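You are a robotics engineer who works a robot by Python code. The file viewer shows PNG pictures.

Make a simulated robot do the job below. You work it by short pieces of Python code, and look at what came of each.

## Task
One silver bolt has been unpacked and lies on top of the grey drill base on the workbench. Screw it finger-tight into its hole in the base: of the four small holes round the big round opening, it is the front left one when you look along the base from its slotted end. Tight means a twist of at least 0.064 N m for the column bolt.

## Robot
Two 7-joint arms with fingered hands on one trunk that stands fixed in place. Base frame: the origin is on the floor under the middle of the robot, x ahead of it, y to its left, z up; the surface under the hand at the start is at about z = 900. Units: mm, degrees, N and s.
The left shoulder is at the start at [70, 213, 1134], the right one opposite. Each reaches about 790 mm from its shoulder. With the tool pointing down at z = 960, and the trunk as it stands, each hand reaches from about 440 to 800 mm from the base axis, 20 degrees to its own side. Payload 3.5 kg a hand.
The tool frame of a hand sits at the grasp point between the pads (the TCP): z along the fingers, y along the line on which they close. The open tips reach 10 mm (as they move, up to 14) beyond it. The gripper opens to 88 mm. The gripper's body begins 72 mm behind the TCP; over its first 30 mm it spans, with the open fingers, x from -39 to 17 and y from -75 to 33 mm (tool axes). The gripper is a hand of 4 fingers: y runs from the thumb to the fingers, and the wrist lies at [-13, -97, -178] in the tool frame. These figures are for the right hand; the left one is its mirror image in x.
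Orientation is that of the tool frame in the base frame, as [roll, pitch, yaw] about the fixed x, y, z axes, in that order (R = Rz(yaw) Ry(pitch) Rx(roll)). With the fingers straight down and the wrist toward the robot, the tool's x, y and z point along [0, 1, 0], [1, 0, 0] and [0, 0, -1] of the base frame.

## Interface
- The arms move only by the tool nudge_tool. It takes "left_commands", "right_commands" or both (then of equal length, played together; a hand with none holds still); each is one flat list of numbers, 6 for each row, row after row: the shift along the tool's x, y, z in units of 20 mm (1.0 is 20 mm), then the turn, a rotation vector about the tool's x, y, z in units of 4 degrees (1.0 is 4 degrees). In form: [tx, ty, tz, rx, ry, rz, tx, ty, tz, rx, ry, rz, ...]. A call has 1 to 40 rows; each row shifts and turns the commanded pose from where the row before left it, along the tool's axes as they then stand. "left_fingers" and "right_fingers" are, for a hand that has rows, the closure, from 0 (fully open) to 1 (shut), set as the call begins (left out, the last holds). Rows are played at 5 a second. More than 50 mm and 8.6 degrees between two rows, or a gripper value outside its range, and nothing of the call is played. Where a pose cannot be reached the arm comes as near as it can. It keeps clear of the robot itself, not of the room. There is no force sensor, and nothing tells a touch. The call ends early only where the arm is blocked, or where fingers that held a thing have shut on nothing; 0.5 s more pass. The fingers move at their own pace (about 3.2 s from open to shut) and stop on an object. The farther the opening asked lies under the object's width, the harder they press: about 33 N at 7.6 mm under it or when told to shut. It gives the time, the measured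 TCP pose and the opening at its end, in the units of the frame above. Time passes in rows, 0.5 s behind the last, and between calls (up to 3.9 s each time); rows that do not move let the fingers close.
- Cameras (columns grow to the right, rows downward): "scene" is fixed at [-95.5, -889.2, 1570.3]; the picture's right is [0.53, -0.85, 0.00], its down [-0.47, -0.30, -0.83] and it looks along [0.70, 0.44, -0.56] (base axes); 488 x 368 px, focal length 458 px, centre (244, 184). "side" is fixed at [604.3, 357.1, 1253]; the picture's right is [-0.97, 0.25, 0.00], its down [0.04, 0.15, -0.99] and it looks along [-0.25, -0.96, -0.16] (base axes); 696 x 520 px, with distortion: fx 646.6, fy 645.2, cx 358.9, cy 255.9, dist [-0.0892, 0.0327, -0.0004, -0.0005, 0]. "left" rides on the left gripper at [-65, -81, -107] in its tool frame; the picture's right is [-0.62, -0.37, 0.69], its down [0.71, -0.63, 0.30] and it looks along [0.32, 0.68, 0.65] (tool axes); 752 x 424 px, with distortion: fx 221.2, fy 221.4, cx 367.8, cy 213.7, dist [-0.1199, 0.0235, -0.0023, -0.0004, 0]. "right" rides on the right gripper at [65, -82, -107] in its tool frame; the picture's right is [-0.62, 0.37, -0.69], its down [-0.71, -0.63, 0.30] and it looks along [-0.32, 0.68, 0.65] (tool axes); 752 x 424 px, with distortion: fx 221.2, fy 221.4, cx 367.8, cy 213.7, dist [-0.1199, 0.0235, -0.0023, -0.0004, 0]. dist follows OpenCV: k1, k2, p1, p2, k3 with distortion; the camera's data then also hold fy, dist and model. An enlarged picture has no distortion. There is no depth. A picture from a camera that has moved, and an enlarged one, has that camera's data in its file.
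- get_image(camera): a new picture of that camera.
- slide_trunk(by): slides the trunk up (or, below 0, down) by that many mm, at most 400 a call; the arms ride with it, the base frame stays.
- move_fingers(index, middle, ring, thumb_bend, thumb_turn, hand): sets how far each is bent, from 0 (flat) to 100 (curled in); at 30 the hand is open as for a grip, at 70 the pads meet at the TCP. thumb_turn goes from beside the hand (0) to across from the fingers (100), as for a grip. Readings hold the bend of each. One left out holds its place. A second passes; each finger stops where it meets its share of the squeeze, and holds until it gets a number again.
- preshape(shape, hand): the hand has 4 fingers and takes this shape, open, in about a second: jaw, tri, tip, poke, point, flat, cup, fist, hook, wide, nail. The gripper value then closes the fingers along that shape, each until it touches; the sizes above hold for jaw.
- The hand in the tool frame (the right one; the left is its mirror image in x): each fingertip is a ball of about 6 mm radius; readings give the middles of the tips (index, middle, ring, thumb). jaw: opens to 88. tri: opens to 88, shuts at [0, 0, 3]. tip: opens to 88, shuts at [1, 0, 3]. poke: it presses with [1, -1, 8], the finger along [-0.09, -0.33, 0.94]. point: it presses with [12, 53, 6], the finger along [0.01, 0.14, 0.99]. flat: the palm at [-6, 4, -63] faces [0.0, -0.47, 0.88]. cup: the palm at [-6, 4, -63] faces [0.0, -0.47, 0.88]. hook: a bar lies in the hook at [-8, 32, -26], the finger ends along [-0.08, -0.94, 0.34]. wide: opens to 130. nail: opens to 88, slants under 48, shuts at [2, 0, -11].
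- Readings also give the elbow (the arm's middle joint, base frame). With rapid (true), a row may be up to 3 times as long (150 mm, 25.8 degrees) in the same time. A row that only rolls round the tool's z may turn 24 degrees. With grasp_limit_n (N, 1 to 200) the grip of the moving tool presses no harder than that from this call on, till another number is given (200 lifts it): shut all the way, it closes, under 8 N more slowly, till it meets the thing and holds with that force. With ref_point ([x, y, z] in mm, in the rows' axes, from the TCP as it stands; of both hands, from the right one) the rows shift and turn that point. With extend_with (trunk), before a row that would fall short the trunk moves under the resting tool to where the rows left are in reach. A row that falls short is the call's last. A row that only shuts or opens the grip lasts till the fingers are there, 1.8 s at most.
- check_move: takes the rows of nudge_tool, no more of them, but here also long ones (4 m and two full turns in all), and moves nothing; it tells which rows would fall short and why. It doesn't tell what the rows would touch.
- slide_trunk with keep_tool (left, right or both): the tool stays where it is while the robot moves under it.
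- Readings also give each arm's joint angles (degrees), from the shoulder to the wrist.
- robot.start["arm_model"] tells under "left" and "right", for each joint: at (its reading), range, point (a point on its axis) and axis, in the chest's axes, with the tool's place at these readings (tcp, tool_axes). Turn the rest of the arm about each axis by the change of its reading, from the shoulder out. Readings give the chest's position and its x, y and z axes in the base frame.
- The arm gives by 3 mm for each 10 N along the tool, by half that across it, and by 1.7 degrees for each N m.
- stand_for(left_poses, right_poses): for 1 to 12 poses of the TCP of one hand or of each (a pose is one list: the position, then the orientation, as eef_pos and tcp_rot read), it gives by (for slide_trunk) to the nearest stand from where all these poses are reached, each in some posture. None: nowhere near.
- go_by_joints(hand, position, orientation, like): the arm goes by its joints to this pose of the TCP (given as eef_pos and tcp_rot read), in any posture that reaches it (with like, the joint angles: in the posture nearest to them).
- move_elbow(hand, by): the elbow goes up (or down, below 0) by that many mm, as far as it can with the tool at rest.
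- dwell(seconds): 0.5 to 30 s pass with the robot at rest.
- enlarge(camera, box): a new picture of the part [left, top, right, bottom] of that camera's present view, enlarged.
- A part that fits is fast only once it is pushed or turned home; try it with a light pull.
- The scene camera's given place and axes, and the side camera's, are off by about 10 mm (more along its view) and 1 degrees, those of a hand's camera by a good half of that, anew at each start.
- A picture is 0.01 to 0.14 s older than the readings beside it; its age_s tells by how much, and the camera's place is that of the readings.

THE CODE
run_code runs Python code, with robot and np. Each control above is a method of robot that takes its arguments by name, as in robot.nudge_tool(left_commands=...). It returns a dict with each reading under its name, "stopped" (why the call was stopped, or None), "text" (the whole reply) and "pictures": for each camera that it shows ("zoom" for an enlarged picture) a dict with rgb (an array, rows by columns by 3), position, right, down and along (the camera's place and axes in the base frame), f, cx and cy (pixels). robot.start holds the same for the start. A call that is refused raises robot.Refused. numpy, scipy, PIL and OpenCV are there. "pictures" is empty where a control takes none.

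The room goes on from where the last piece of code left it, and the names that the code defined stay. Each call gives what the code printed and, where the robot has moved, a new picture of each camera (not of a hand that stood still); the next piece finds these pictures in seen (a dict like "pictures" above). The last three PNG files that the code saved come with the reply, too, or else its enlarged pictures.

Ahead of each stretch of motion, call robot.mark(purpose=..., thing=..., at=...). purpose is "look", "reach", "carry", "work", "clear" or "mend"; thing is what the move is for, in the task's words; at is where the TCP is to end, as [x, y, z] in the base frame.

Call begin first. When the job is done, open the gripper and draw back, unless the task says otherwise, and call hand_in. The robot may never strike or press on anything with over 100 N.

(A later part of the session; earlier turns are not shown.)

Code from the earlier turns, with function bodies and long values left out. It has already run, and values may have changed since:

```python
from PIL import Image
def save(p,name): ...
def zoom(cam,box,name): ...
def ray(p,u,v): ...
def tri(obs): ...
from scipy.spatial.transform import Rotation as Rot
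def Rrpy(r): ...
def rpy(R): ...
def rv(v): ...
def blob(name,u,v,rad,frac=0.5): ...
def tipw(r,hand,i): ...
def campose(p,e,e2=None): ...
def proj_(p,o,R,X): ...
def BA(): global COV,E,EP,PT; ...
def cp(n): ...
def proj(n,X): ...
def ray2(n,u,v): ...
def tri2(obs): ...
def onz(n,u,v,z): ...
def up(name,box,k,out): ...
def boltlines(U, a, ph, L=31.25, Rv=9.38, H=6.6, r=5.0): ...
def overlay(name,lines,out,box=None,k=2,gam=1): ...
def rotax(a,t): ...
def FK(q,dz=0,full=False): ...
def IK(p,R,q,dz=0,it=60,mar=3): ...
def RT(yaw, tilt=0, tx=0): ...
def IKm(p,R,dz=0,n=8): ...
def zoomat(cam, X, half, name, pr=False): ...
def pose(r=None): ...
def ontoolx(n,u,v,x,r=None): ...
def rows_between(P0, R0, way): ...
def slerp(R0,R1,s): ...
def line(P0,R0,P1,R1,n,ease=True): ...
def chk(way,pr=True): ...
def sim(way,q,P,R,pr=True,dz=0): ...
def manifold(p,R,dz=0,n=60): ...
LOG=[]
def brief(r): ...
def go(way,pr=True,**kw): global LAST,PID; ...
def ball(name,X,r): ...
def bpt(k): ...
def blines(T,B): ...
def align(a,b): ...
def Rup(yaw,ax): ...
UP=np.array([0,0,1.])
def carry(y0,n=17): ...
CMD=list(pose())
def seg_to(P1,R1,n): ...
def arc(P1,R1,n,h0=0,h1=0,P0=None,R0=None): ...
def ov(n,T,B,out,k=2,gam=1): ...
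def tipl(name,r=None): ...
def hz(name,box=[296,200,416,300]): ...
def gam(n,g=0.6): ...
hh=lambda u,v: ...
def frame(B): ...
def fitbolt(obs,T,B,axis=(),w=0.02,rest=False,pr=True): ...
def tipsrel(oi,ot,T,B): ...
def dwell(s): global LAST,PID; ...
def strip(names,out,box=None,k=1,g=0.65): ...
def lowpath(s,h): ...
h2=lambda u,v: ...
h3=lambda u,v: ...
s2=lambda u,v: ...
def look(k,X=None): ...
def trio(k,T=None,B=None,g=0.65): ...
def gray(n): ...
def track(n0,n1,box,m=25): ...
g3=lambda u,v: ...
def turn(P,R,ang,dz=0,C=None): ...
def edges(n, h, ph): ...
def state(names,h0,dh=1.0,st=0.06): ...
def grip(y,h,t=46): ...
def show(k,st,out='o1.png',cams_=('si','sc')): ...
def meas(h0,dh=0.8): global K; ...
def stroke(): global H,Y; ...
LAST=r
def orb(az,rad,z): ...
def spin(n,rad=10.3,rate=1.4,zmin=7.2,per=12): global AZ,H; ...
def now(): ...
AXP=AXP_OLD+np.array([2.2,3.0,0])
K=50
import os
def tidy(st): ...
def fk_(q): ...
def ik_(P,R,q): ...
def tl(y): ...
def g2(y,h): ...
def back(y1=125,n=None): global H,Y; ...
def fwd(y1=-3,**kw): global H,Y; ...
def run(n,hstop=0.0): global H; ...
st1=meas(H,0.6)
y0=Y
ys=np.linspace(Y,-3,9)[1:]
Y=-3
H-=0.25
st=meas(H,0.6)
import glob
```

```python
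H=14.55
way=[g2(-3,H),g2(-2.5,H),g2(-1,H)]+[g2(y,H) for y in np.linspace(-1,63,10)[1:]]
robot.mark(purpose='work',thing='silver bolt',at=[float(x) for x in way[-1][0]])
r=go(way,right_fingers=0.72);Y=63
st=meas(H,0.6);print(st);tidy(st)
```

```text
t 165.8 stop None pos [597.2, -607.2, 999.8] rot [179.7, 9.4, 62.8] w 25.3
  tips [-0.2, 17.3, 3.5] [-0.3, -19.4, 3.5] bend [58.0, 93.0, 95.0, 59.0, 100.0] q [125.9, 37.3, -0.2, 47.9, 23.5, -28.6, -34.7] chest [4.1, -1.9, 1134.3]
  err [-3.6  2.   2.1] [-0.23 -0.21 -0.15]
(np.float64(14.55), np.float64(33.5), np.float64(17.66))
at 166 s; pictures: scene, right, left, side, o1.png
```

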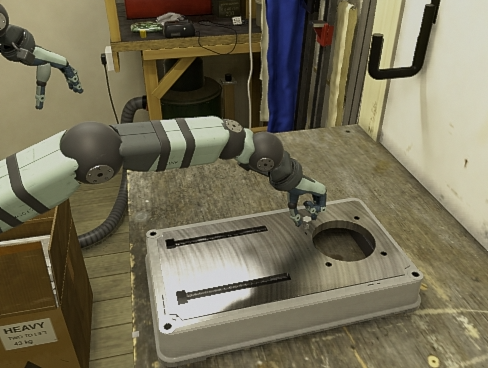

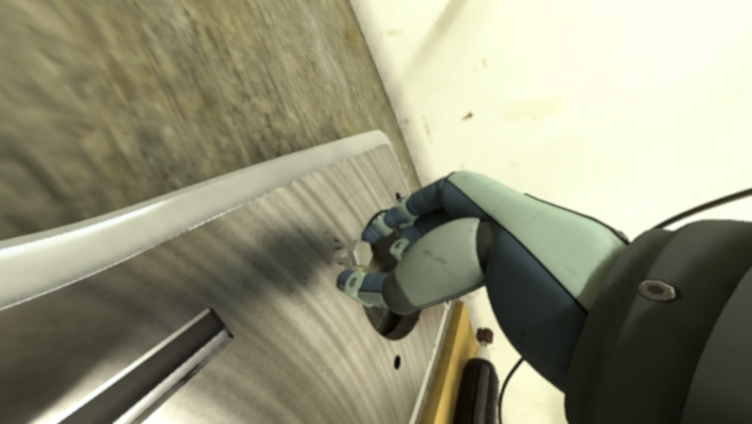

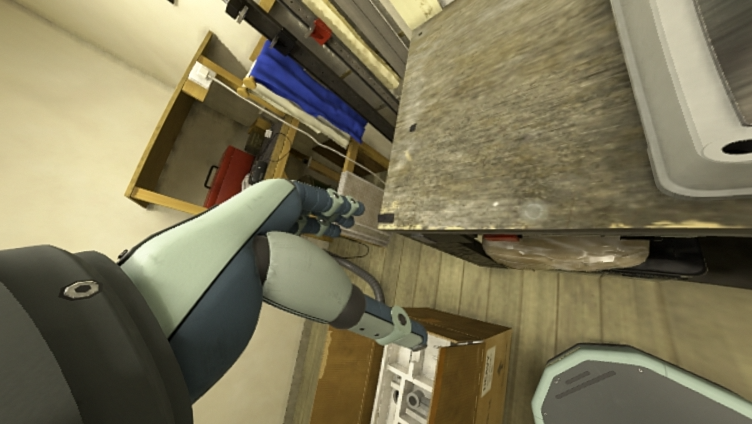

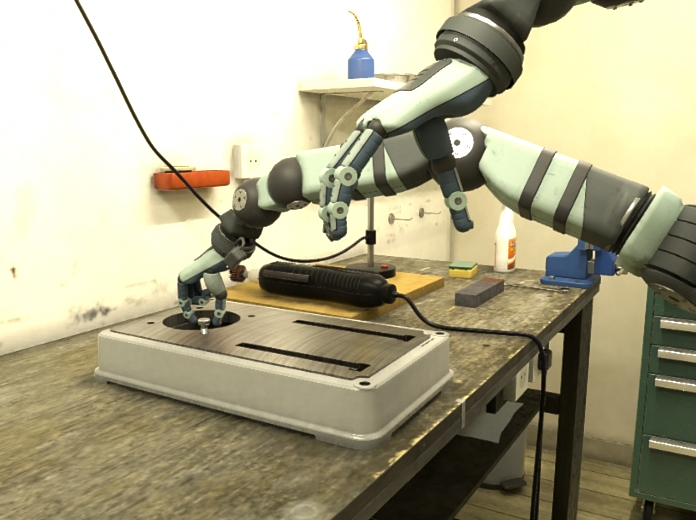

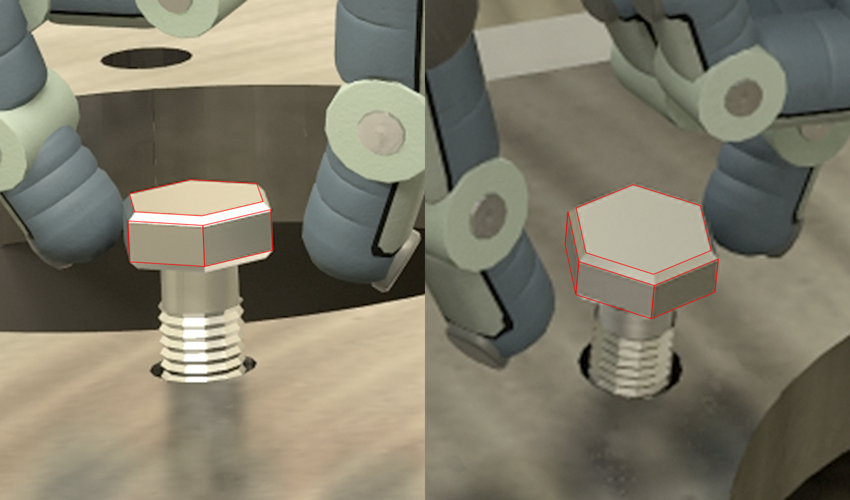

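```python
print(K)
xi,e1=tri2([('si_%d'%K,230,225),('sc_%d'%K,316.7,141.3)]);xt,e2=tri2([('si_%d'%K,497,238),('sc_%d'%K,154.7,203.3)])
Rh=RT(63,0);C=AXP+(H+3.5)*UP
print(e1,e2,((xi-C)@Rh).round(1),((xt-C)@Rh).round(1))
P,R=pose();print([((P+R@np.array(LAST['right_fingertips'][i])-C)@Rh).round(1) for i in(0,3)]);print(now()[0]-CMD[0])
st=meas(H,0.4);print(st)
def circ(n,X,r):
    o,_=cp(n);v=(X-o)/np.linalg.norm(X-o);a=np.cross(v,UP);a/=np.linalg.norm(a);b=np.cross(v,a);t=np.linspace(0,2*np.pi,25)
    p=X+r*(np.cos(t)[:,None]*a+np.sin(t)[:,None]*b);return [(p[i],p[i+1]) for i in range(24)]
ims=[]
for c in('si','sc'):
    n='%s_%d'%(c,K);ims.append(overlay(n,circ(n,xi,5.7)+circ(n,xt,6.7),None,None,2 if c=='si' else 3,0.7)[:1000,300:1150])
Image.fromarray(np.hstack(ims)).save('o1.png')
for f in glob.glob('s[ic]_*.png'): os.remove(f)
```

```text
60
[0.5, 0.5] [0.03, 0.03] [-0.4 16.3  0.7] [  0.5 -20.1   0.3]
[array([ 0.5, 15.6, -0.6]), array([  0.5, -21.1,  -0.4])]
[-3.60113505  3.1391422  -0.16461544]
(np.float64(14.55), np.float64(33.5), np.float64(17.66))
at 166 s; pictures: o1.png
```

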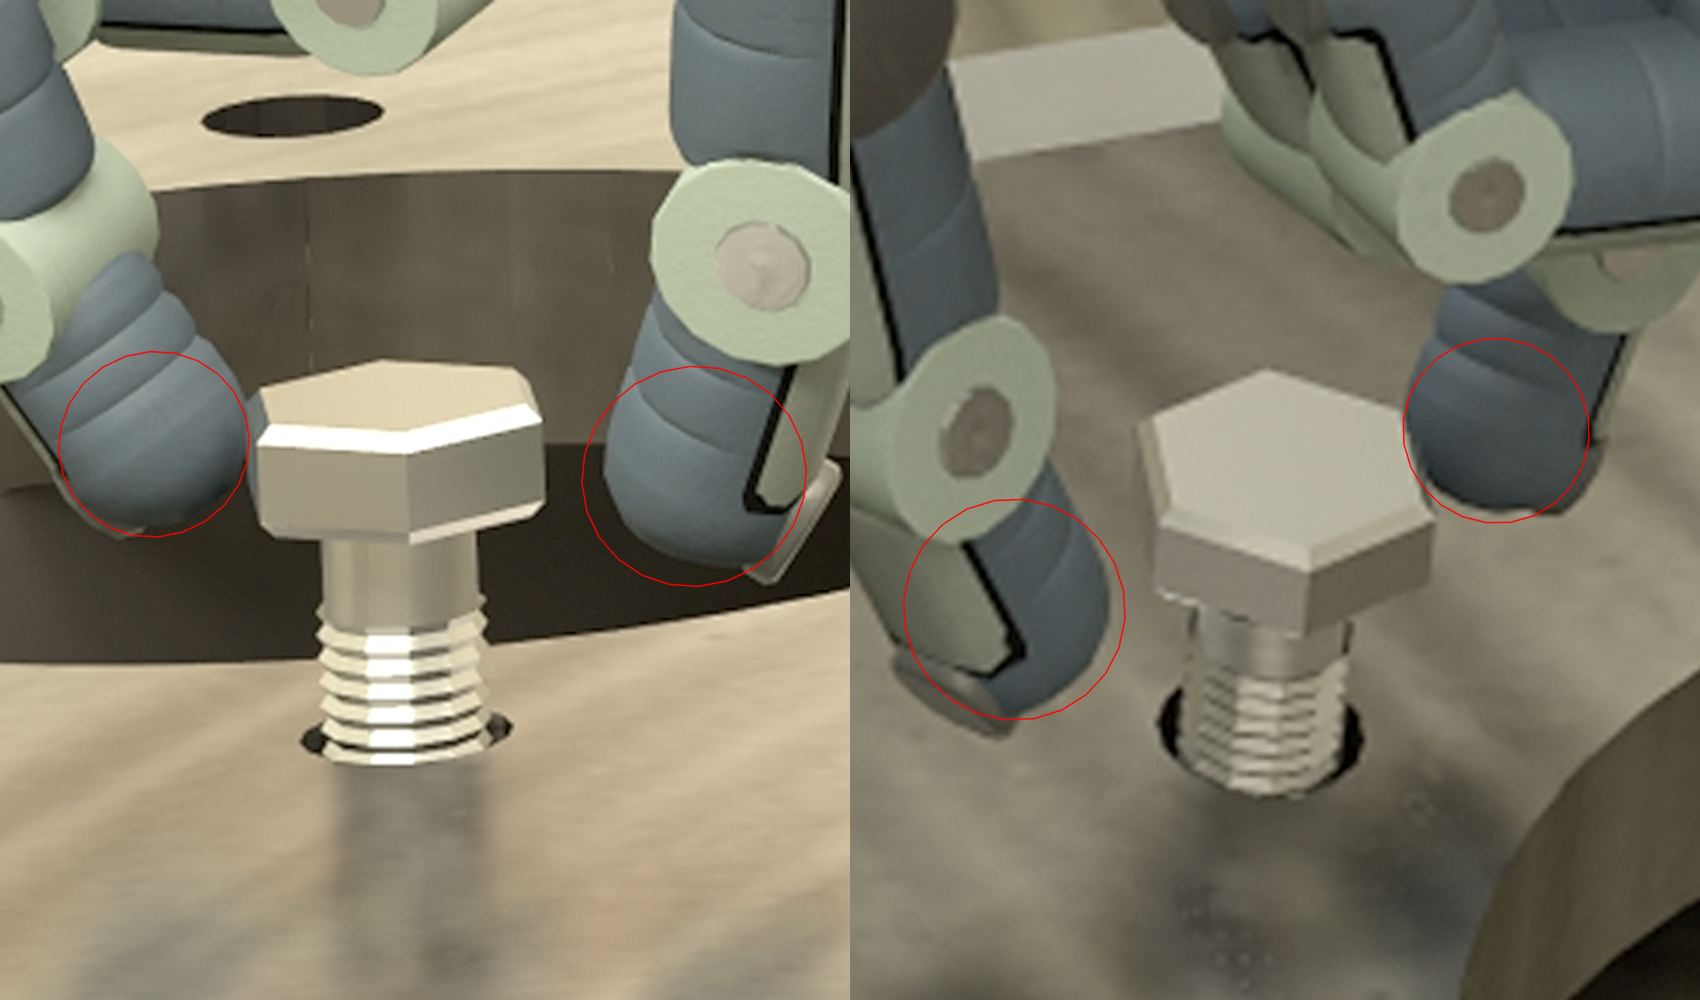

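```python
SH=Rh@np.array([-0.2,1.0,0.7])
def g3(y): 
    P,R=grip(y,H,tl(63));return P+SH,R
way=[g3(y) for y in(63,62.7,62.4,62,58,53,48,44)]
robot.mark(purpose='work',thing='silver bolt',at=[float(x) for x in way[-1][0]])
r=go(way,right_fingers=1.0,grasp_limit_n=18);Y=44
st=meas(H,0.5);print(st)
P,R=pose();Rh=RT(Y,0);print([((P+R@np.array(LAST['right_fingertips'][i])-C)@Rh).round(1) for i in(0,3)])
show(K,st)
for f in glob.glob('s[ic]_*.png'): os.remove(f)
```

```text
t 167.7 stop None pos [600.4, -608.6, 998.1] rot [179.7, 9.1, 44.2] w 10.5
  tips [2.7, 12.2, 3.0] [-4.4, -12.1, 2.4] bend [66.0, 100.0, 100.0, 65.0, 100.0] q [117.3, 31.6, 2.6, 36.7, 37.6, -32.0, -23.4] chest [4.7, -2.6, 1132.5]
  err [-1.3  1.3  1.1] [-0.08 -0.34  0.25]
(np.float64(14.53), np.float64(33.5), np.float64(12.91))
[array([ 4.3, 13.4,  1.1]), array([ -2.8, -10.9,  -0.5])]
at 168 s; pictures: scene, right, side, o1.png
```

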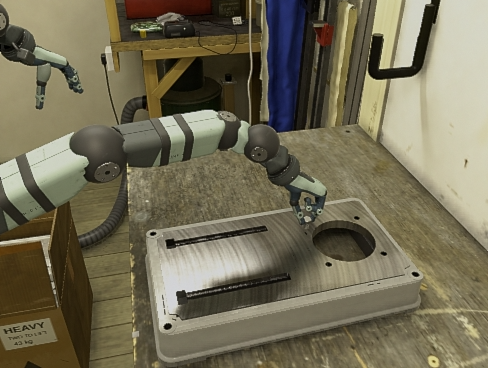

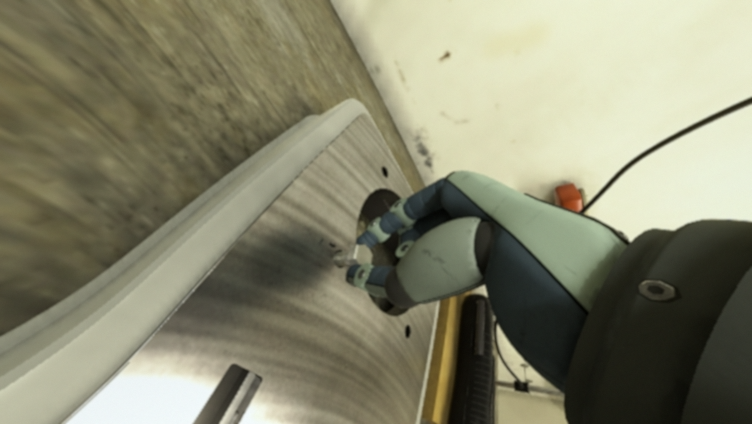

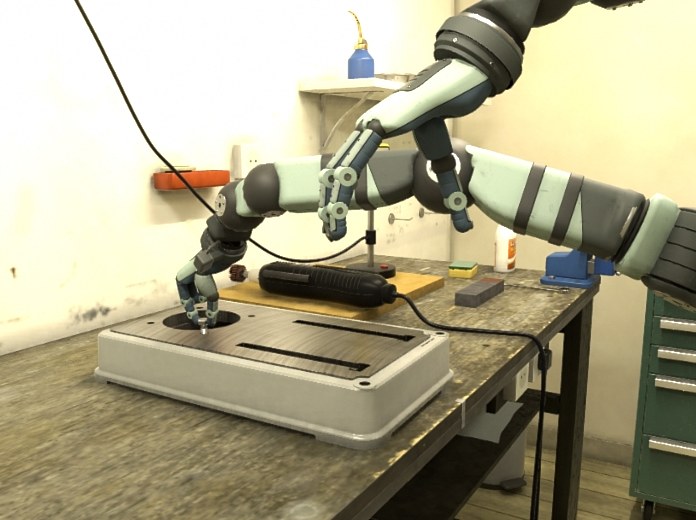

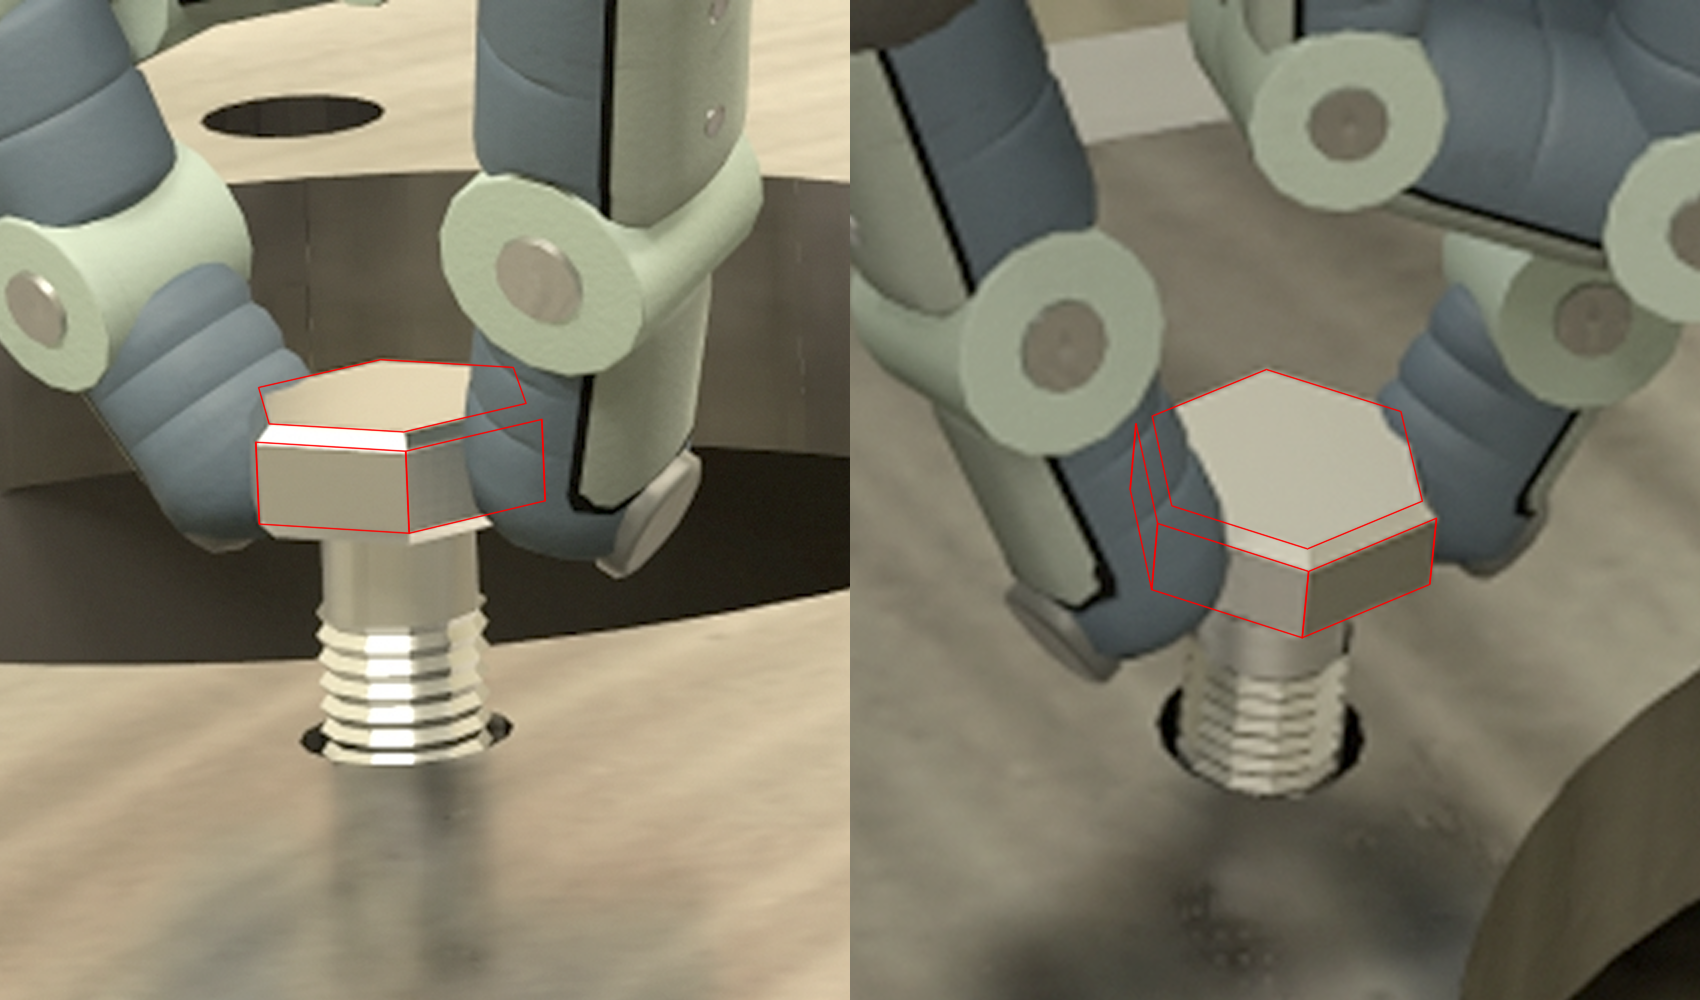

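```python
def rep():
    st=meas(H,0.5);print(st)
    P,R=pose();Rh=RT(st[1]+30,0);t=[((P+R@np.array(LAST['right_fingertips'][i])-C)@Rh) for i in(0,3)]
    d=t[0]-t[1];print('in bolt frame',t[0].round(1),t[1].round(1),'lead',round(-np.degrees(np.arctan2(d[0],d[1])),1),np.linalg.norm(d).round(1))
    show(K,st)
    for f in glob.glob('s[ic]_*.png'): os.remove(f)
    return st
way=[g3(y) for y in(40,36,32,29)]
chk(way)
robot.mark(purpose='work',thing='silver bolt',at=[float(x) for x in way[-1][0]])
print(ik_(*way[-1],np.array(LAST['right_joint angles'])))
r=go(way);Y=29
st=rep()
```

```text
every row is in reach
(array([100.38745925,  26.32793404, -15.69621519,  12.89971923,  29.43401494, -56.00194329,   3.02890825]), np.float64(0.025326173010465323))
t 169.1 stop None pos [601.4, -610.3, 998.1] rot [179.8, 9.1, 29.1] w 9.1
  tips [2.0, 10.1, 2.4] [-4.8, -12.9, 2.0] bend [67.0, 100.0, 100.0, 64.0, 100.0] q [103.4, 25.9, -12.0, 16.2, 35.2, -52.4, -2.9] chest [4.4, -2.7, 1132.6]
  err [-0.3 -0.3  1.1] [-0.08 -0.26  0.13]
(np.float64(14.41), np.float64(33.5), np.float64(13.55))
in bolt frame [-4.  12.7  0.4] [  3.5 -10.1  -1. ] lead 18.2 24.0
at 169 s; pictures: scene, right, side, o1.png
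```

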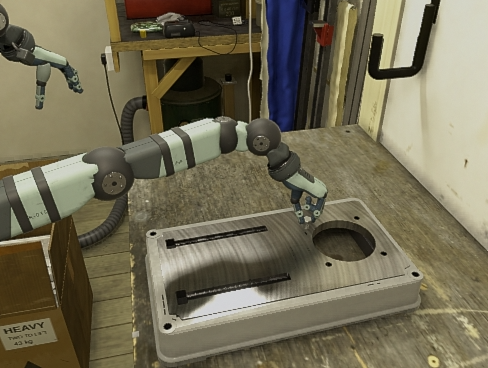

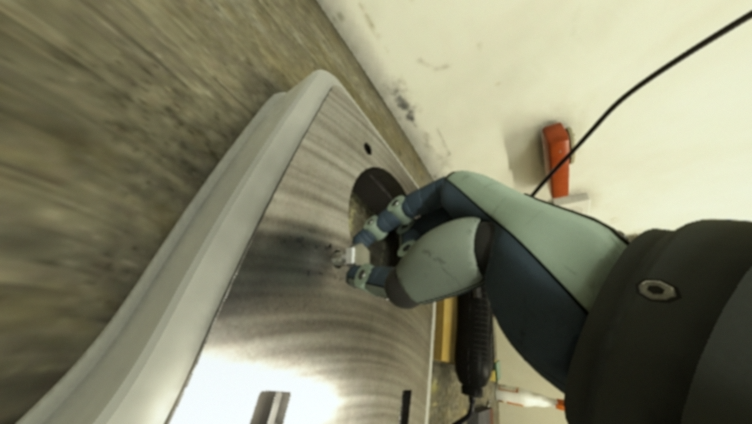

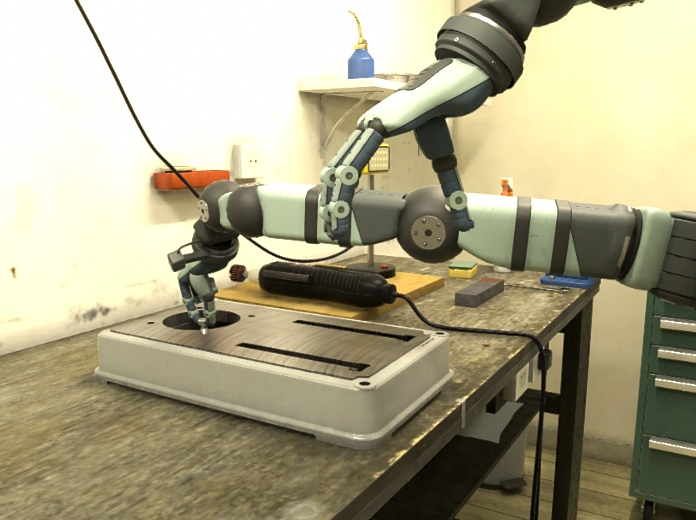

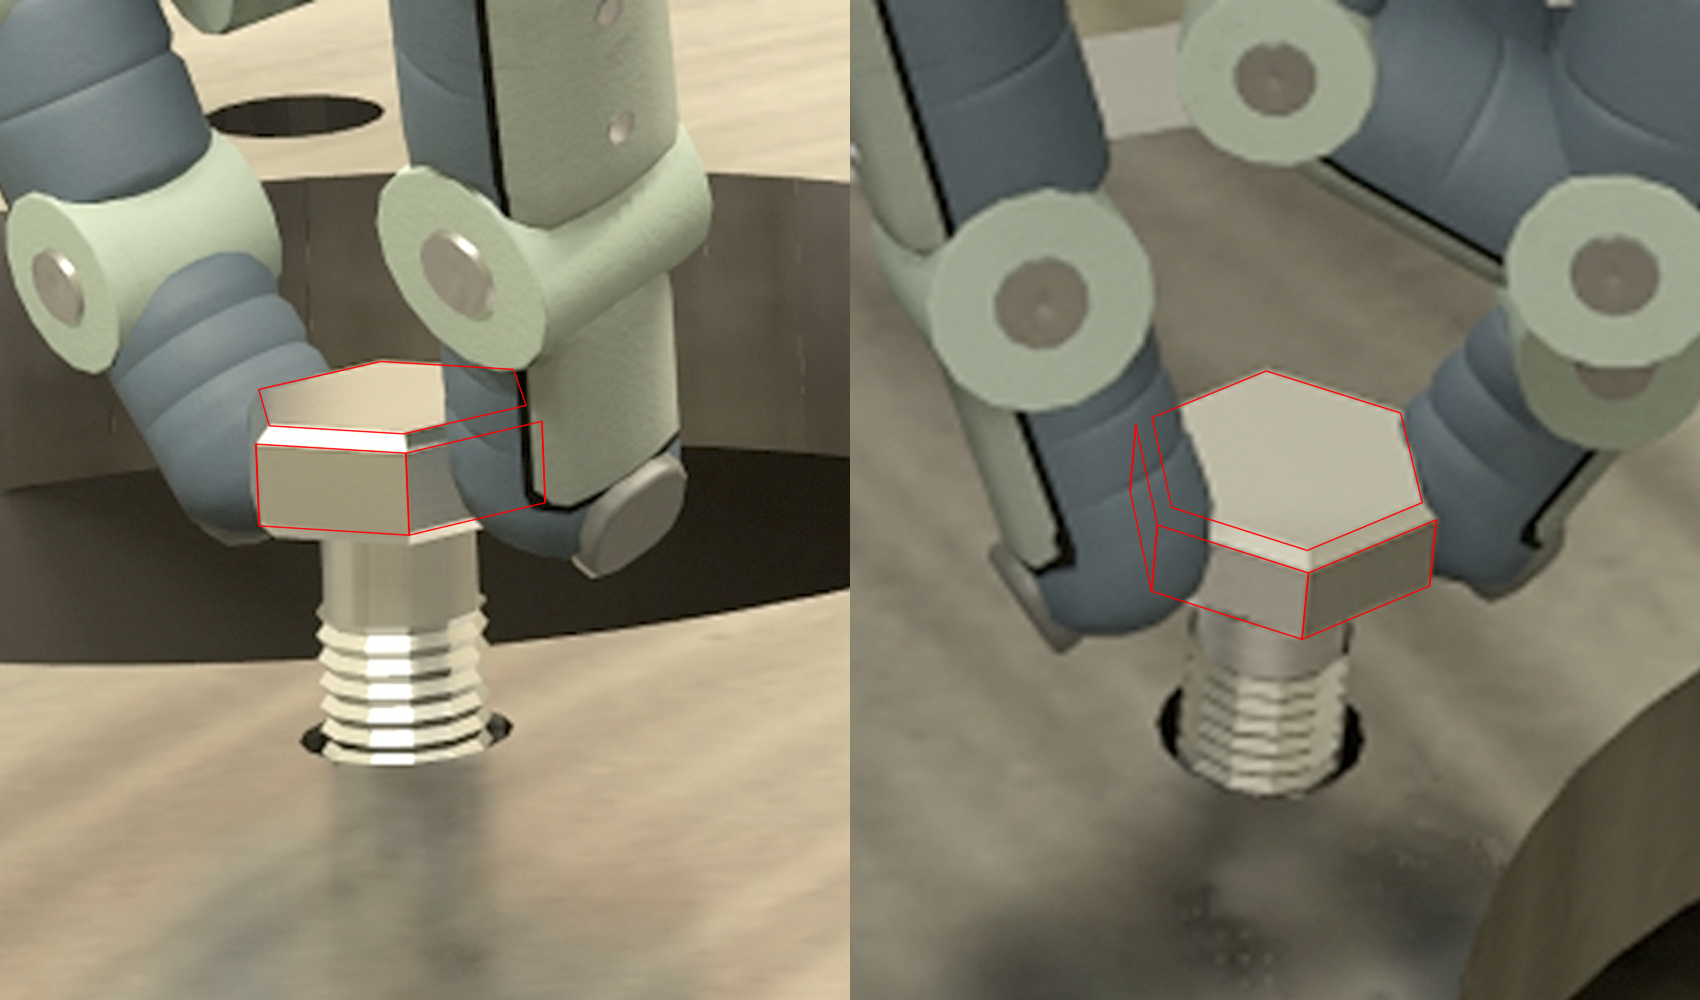

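```python
def capc(k,si,sc,R,w=None):
    A=[];b=[]
    for n,(u,v),s in(('si_%d'%k,((si[0]+300)/2,si[1]/2),1),('sc_%d'%k,((sc[0]-550)/3,sc[1]/3),-1)):
        o,d=ray2(n,u,v);M=np.eye(3)-np.outer(d,d)
        if w is None: A.append(np.c_[M,s*M@R[:,0]]);b.append(M@o)
        else: A.append(M);b.append(M@(o-s*w*R[:,0]))
    return np.linalg.lstsq(np.vstack(A),np.concatenate(b),rcond=None)[0]
print(K)
for k,y,th,ix in((K-2,62.8,((762,265),(975,432)),None),(K-1,44.2,((538,281),(1064,345)),((35,310),(1592,320))),(K,29.1,((457,272),(1041,303)),((57,286),(1615,358)))):
    R=RT(y,9.1)
    x=capc(k,*th,R);print(k,'thumb',((x[:3]-C)@R).round(1),x[3].round(1),((capc(k,*th,R,6.5)-C)@R).round(1))
    if ix: x=capc(k,*ix,R);print(k,'index',((x[:3]-C)@R).round(1),x[3].round(1),((capc(k,*ix,R,6.5)-C)@R).round(1))
zoomat('right',C,60,'hh')
for r_,P_,R_ in LOG[-32:]:
    print(r_['time'],r_['right_tcp_rot'][2],r_['right_gripper_width'],r_['right_fingertips'][0],r_['right_fingertips'][3],r_['right_bend'],np.degrees(Rot.from_matrix(pose(r_)[1]@R_.T).as_rotvec()).round(2))
```

```text
63
61 thumb [-10.2   1.9  11.7] -44.8 [ -0.3 -28.3 -17.6]
62 thumb [ -0.2 -14.2 -13.1] -0.4 [ -2.1 -18.1 -16.8]
62 index [  4.3  19.5 -10.1] 4.6 [  3.7  18.4 -11.1]
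63 thumb [ -1.1 -15.9 -15.6] 2.9 [ -3.2 -17.  -17.3]
63 index [  5.3  19.6 -10.5] 4.8 [  4.3  18.9 -11.3]
47.2 87.1 16.5 [-0.1, 13.1, 2.2] [-0.3, -14.1, 1.5] [64.0, 98.0, 99.0, 63.0, 100.0] [-0.   -0.05 -0.2 ]
49.0 49.0 12.0 [-0.1, 13.1, 2.2] [-0.3, -14.4, 3.2] [63.0, 98.0, 100.0, 65.0, 100.0] [-0.11  0.03 -0.3 ]
51.1 49.4 25.8 [-0.3, 19.1, 3.3] [-0.3, -19.8, 1.6] [58.0, 93.0, 95.0, 58.0, 100.0] [-0.03 -0.04  0.1 ]
54.2 124.2 25.8 [-0.3, 19.1, 3.3] [-0.3, -19.8, 1.6] [58.0, 93.0, 95.0, 58.0, 100.0] [-0.36  0.   -0.02]
57.3 55.7 11.8 [1.3, 12.3, 2.4] [1.1, -13.2, 3.6] [64.0, 100.0, 100.0, 64.0, 100.0] [-0.24 -0.   -0.16]
59.7 124.0 24.1 [-0.1, 18.8, 3.5] [-0.3, -19.0, 3.3] [58.0, 93.0, 95.0, 59.0, 100.0] [-0.29 -0.11 -0.07]
62.2 55.9 11.9 [0.7, 11.5, 4.8] [1.1, -12.1, 2.0] [63.0, 100.0, 100.0, 64.0, 100.0] [-0.05  0.28 -0.32]
64.8 124.4 26.6 [1.4, 18.6, 2.8] [-0.6, -18.7, 2.6] [58.0, 93.0, 95.0, 58.0, 100.0] [-0.65  0.06 -0.03]
67.4 55.4 15.9 [-0.5, 13.1, 3.8] [0.9, -12.3, 2.0] [63.0, 100.0, 100.0, 63.0, 100.0] [-0.2  -0.29 -0.24]
70.5 124.3 23.0 [0.1, 18.5, 2.9] [0.3, -19.0, 3.4] [59.0, 93.0, 95.0, 60.0, 100.0] [-0.49  0.    0.01]
73.9 55.9 12.8 [-0.3, 12.2, 3.1] [-0.3, -12.9, 2.4] [64.0, 100.0, 100.0, 65.0, 100.0] [-0.36 -0.    0.12]
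77.1 124.2 24.3 [-0.2, 19.1, 2.7] [0.1, -18.0, 3.3] [58.0, 93.0, 95.0, 59.0, 100.0] [-0.17 -0.11  0.2 ]
79.6 55.5 12.1 [0.1, 11.5, 2.6] [0.5, -13.0, 2.6] [64.0, 100.0, 100.0, 65.0, 100.0] [-0.15 -0.57  0.07]
85.7 55.0 80.2 [0.1, 48.1, 1.4] [0.6, -49.6, 1.4] [31.0, 93.0, 95.0, 35.0, 98.0] [-0.48 -0.16  0.  ]
93.7 54.6 82.3 [-0.6, 51.4, 1.8] [0.6, -49.6, 1.4] [29.0, 93.0, 95.0, 35.0, 97.0] [-0.53 -0.24 -0.4 ]
101.4 55.1 82.3 [0.5, 52.2, 0.7] [0.6, -49.6, 1.4] [28.0, 93.0, 95.0, 35.0, 98.0] [ 0.02 -0.5   0.1 ]
107.8 56.2 72.8 [5.3, 40.5, 3.4] [0.6, -49.6, 1.4] [38.0, 93.0, 95.0, 35.0, 98.0] [ 0.24 -0.53  1.2 ]
113.5 50.7 74.3 [-4.0, 44.9, 2.6] [0.6, -49.6, 1.4] [34.0, 93.0, 95.0, 35.0, 98.0] [-1.02  0.15 -4.3 ]
117.9 55.0 82.4 [0.4, 49.5, 1.9] [0.6, -49.6, 1.4] [30.0, 93.0, 95.0, 35.0, 98.0] [-0.01 -0.36 -0.  ]
124.2 55.0 76.2 [0.2, 50.7, 1.0] [0.6, -49.6, 1.4] [30.0, 93.0, 95.0, 35.0, 97.0] [ 0.05 -0.28 -0.  ]
132.1 55.1 76.9 [0.2, 50.7, 1.0] [0.6, -49.6, 1.4] [29.0, 93.0, 95.0, 35.0, 97.0] [-0.07 -0.44  0.1 ]
140.3 54.8 82.2 [14.7, 64.0, -6.3] [0.6, -49.6, 1.4] [15.0, 93.0, 95.0, 35.0, 98.0] [-0.22  0.03 -0.2 ]
142.8 72.3 24.2 [0.9, 14.4, 3.1] [1.1, -13.5, 1.1] [62.0, 94.0, 96.0, 60.0, 100.0] [-0.07 -0.49 -0.08]
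145.7 -3.2 12.7 [0.9, 11.7, 2.5] [-1.7, -12.4, 1.8] [63.0, 100.0, 100.0, 64.0, 100.0] [-0.01 -0.16 -0.2 ]
149.8 125.1 25.7 [-0.1, 19.1, 3.9] [-0.6, -19.3, 1.8] [58.0, 93.0, 95.0, 57.0, 100.0] [-0.41 -0.29  0.1 ]
154.0 -3.1 9.1 [1.1, 11.4, 4.1] [-5.9, -9.8, 0.5] [65.0, 100.0, 100.0, 65.0, 100.0] [-0.2  -0.25 -0.17]
158.0 125.2 25.8 [-0.1, 17.8, 2.9] [0.0, -19.2, 2.5] [58.0, 93.0, 95.0, 58.0, 100.0] [-0.36 -0.35  0.26]
160.5 60.5 9.7 [1.6, 9.0, 2.7] [3.1, -8.1, 0.7] [68.0, 100.0, 100.0, 65.0, 100.0] [ 0.42 -0.47  0.53]
162.4 -2.4 6.5 [1.0, 5.5, 1.7] [2.3, -5.1, 1.2] [71.0, 100.0, 100.0, 68.0, 100.0] [-0.05 -0.96  0.6 ]
165.8 62.8 25.3 [-0.2, 17.3, 3.5] [-0.3, -19.4, 3.5] [58.0, 93.0, 95.0, 59.0, 100.0] [-0.23 -0.21 -0.15]
167.7 44.2 10.5 [2.7, 12.2, 3.0] [-4.4, -12.1, 2.4] [66.0, 100.0, 100.0, 65.0, 100.0] [-0.08 -0.34  0.25]
169.1 29.1 9.1 [2.0, 10.1, 2.4] [-4.8, -12.9, 2.0] [67.0, 100.0, 100.0, 64.0, 100.0] [-0.08 -0.26  0.13]
at 169 s; pictures: hh.png
```

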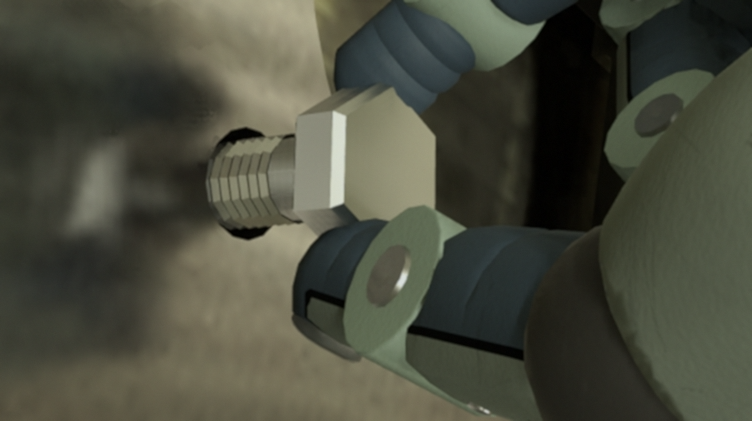

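```python
def g4(y,t): 
    P,R=grip(y,H,t);return P+SH*np.array([0.3,0.3,1]),R
way=[g4(26.5,7),g4(24,4.5),g4(21.5,2),g4(19,0),g4(18,-0.5)]
chk(way);print(ik_(*way[-1],np.array(LAST['right_joint angles'])))
robot.mark(purpose='work',thing='silver bolt',at=[float(x) for x in way[-1][0]])
r=go(way,grasp_limit_n=13);Y=18
st=rep()
zoomat('right',C,60,'hh')
```

```text
every row is in reach
(array([102.57262754,  27.10485067,  -5.69906283,  15.18155827,  40.50135091, -50.06558113,   4.90202877]), np.float64(0.019414912160776045))
t 170.5 stop None pos [594.2, -611.6, 999.6] rot [179.9, -0.3, 18.1] w 10.3
  tips [1.1, 10.5, 2.8] [-1.9, -10.6, 2.7] bend [67.0, 100.0, 100.0, 65.0, 100.0] q [107.3, 27.4, -2.8, 21.7, 44.0, -44.7, 1.4] chest [0.5, -3.6, 1133.7]
  err [-6.6 -1.9  2.5] [-0.16  0.16  0.1 ]
(np.float64(14.45), np.float64(35.0), np.float64(12.38))
in bolt frame [-10.8   5.5  -1. ] [  2.6 -11.1  -1. ] lead 38.8 21.3
at 171 s; pictures: scene, right, side, o1.png, hh.png
```

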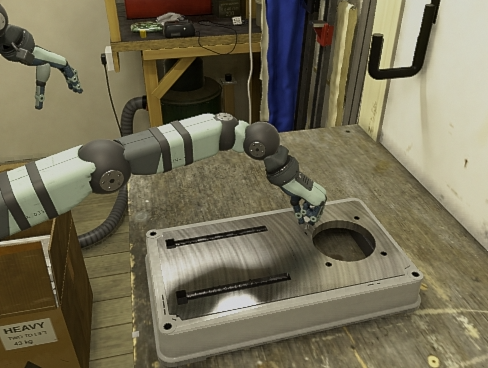

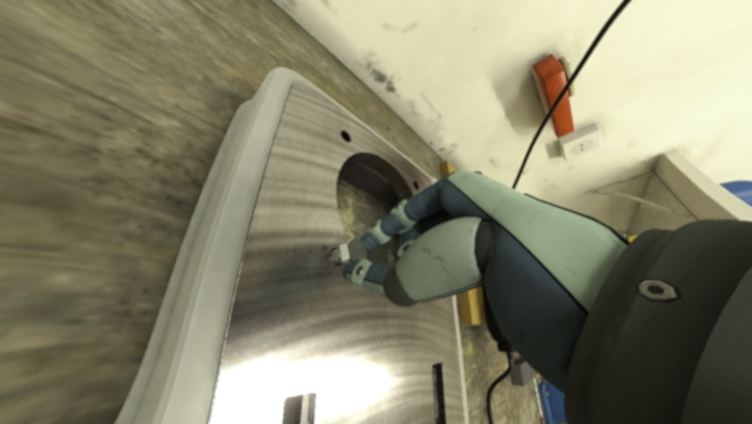

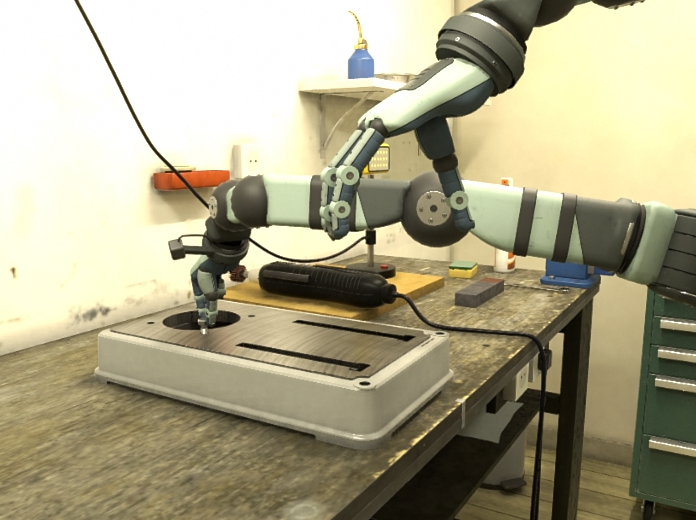

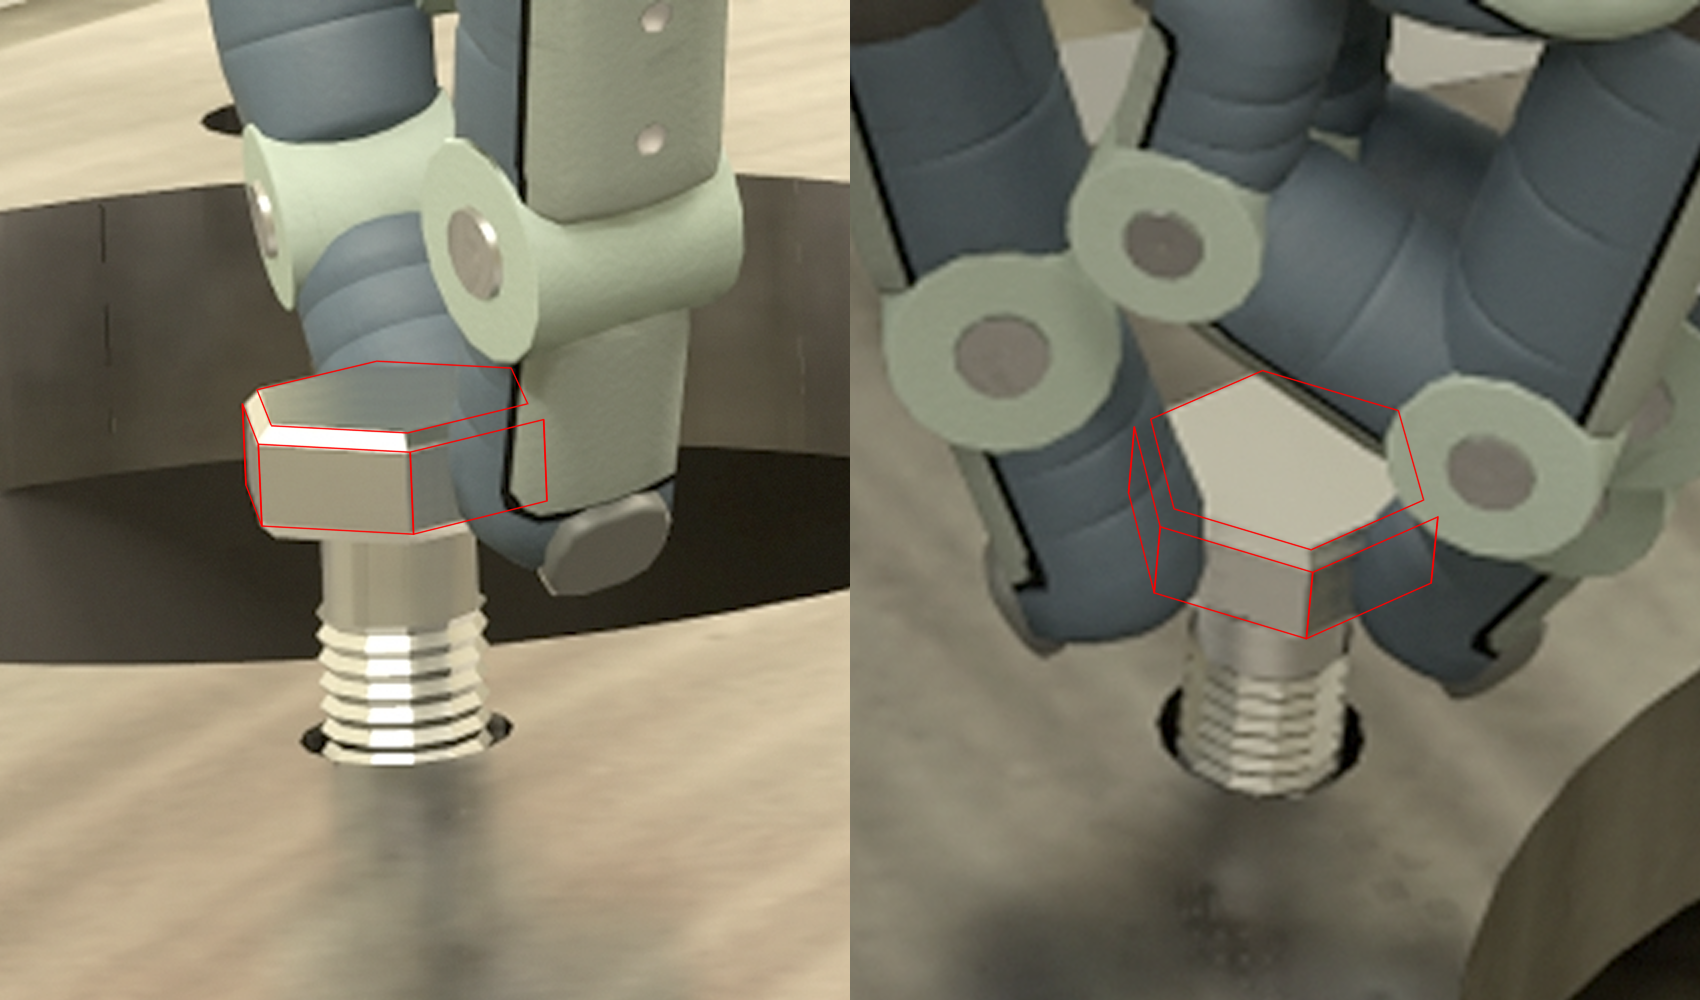

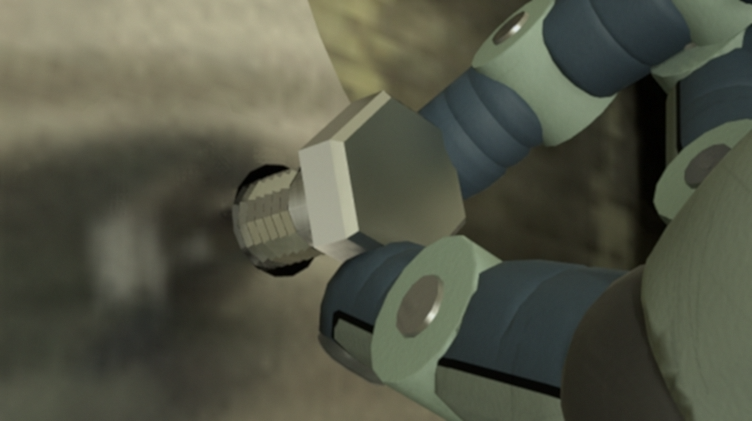

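```python
P0,R0=CMD[0].copy(),CMD[1].copy()
P1=np.array([500.,-500.,1130.]);R1=RT(55,0)
robot.mark(purpose='clear',thing='silver bolt',at=[float(x) for x in P1])
way=[(P0+0.2*UP,R0),(P0+0.8*UP,R0),(P0+4*UP,R0),(P0+13*UP,R0)]
Pa=P0+13*UP;Pc=Pa+70*UP+np.array([-8,8,0])
for s in (0.1,0.22,0.35,0.49,0.63,0.76,0.87,0.95,1.0):
    way.append(((1-s)**2*Pa+2*s*(1-s)*Pc+s*s*P1,slerp(R0,R1,s**1.3)))
c=chk(way)
if 'every row is in reach' in c['text']:
    r=go(way,right_fingers=0.0)
    st=meas(H,0.6);print(st);show(K,st)
    for f in glob.glob('s[ic]_*.png'): os.remove(f)
    zoomat('scene',AXP+np.array([-60,0,0]),170,'scw')
```

```text
every row is in reach
t 175.7 stop None pos [495.9, -498.7, 1131.7] rot [179.7, -0.1, 55.0] w 86.4
  tips [0.5, 48.0, 1.5] [0.4, -50.8, 0.1] bend [31.0, 93.0, 95.0, 33.0, 97.0] q [169.3, 40.1, 5.5, 87.7, 54.0, -18.9, -29.7] chest [1.9, -2.5, 1134.7]
  err [-4.1  1.3  1.7] [-0.09 -0.3  -0.  ]
(np.float64(14.51), np.float64(33.5), np.float64(17.03))
at 176 s; pictures: scene, right, side, o1.png, scw.png
```

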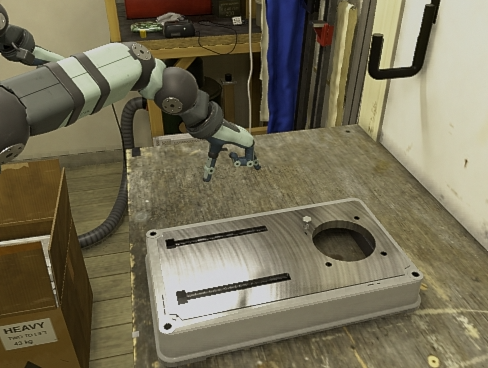

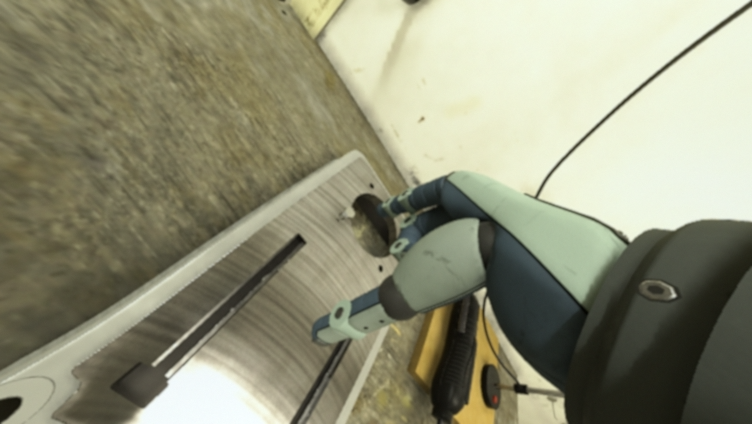

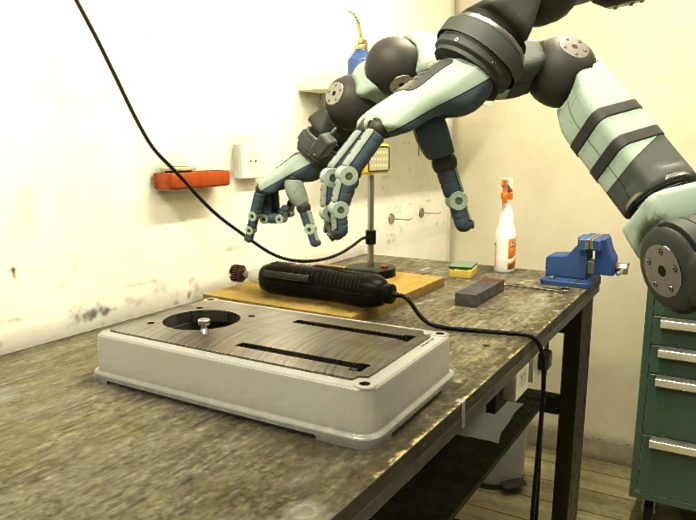

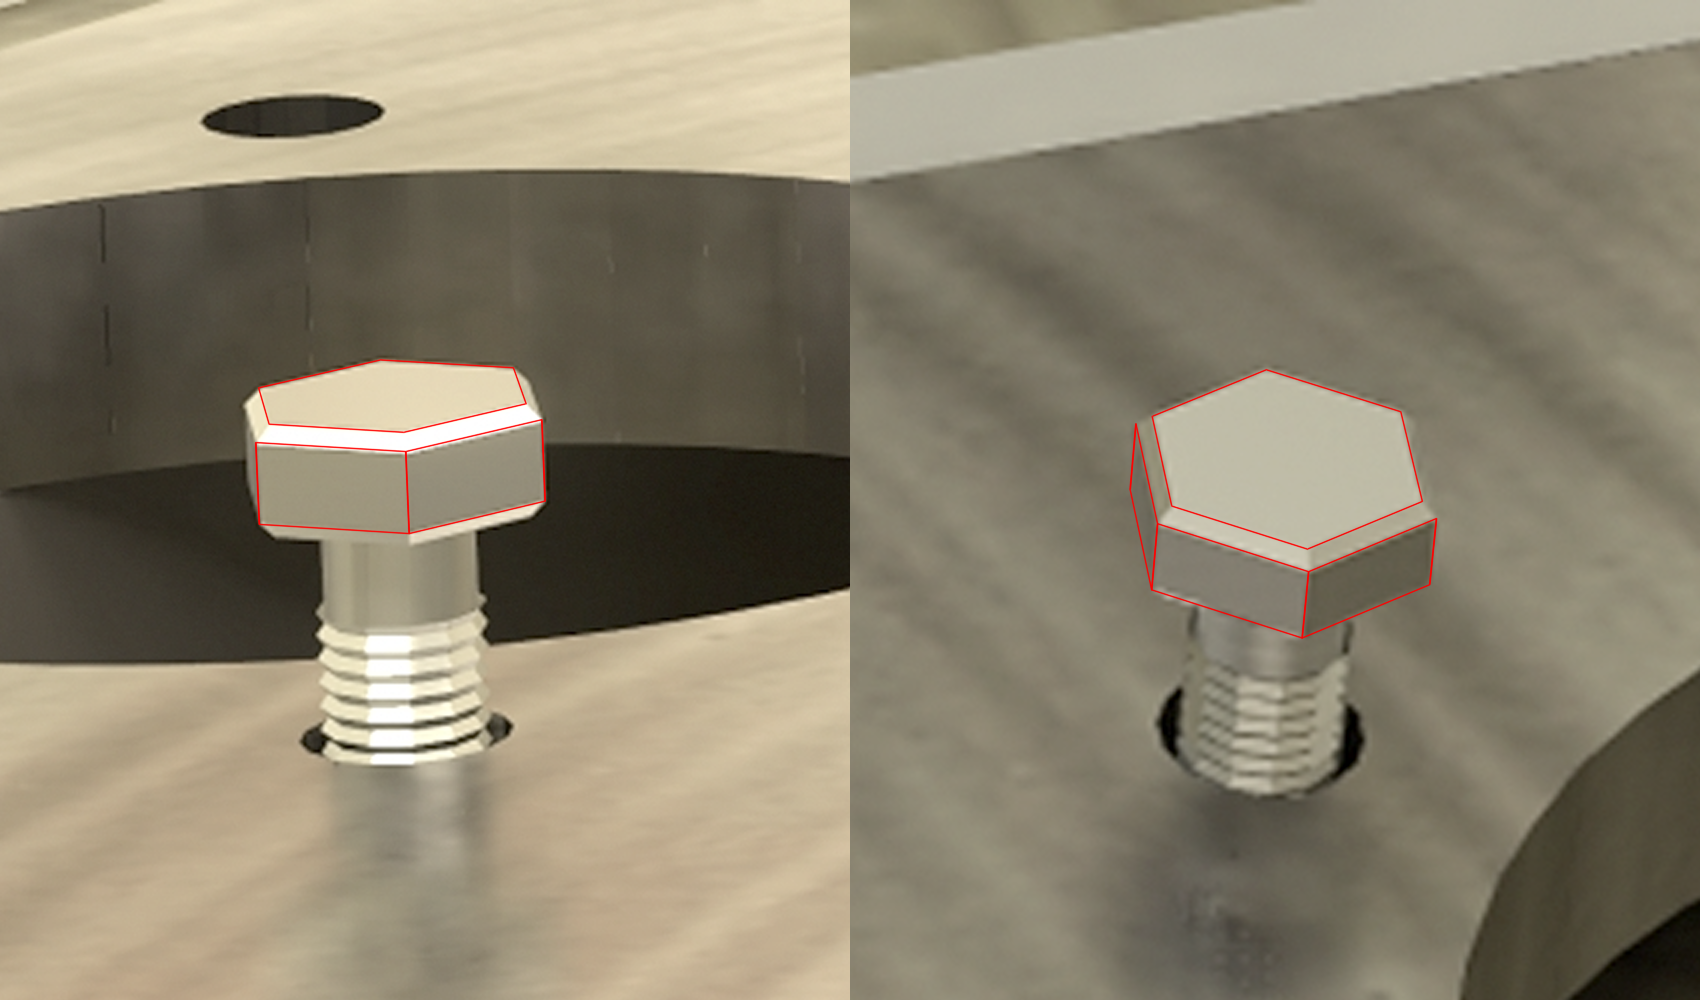

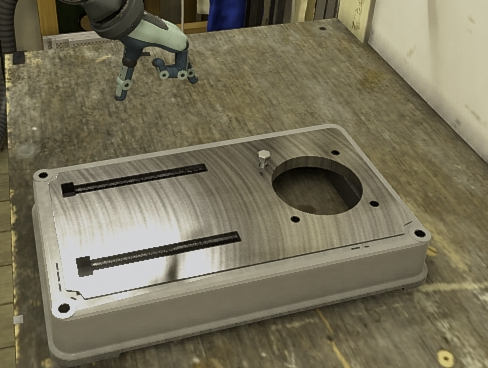

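Request:
hand_in()

```text
Handed in.
```

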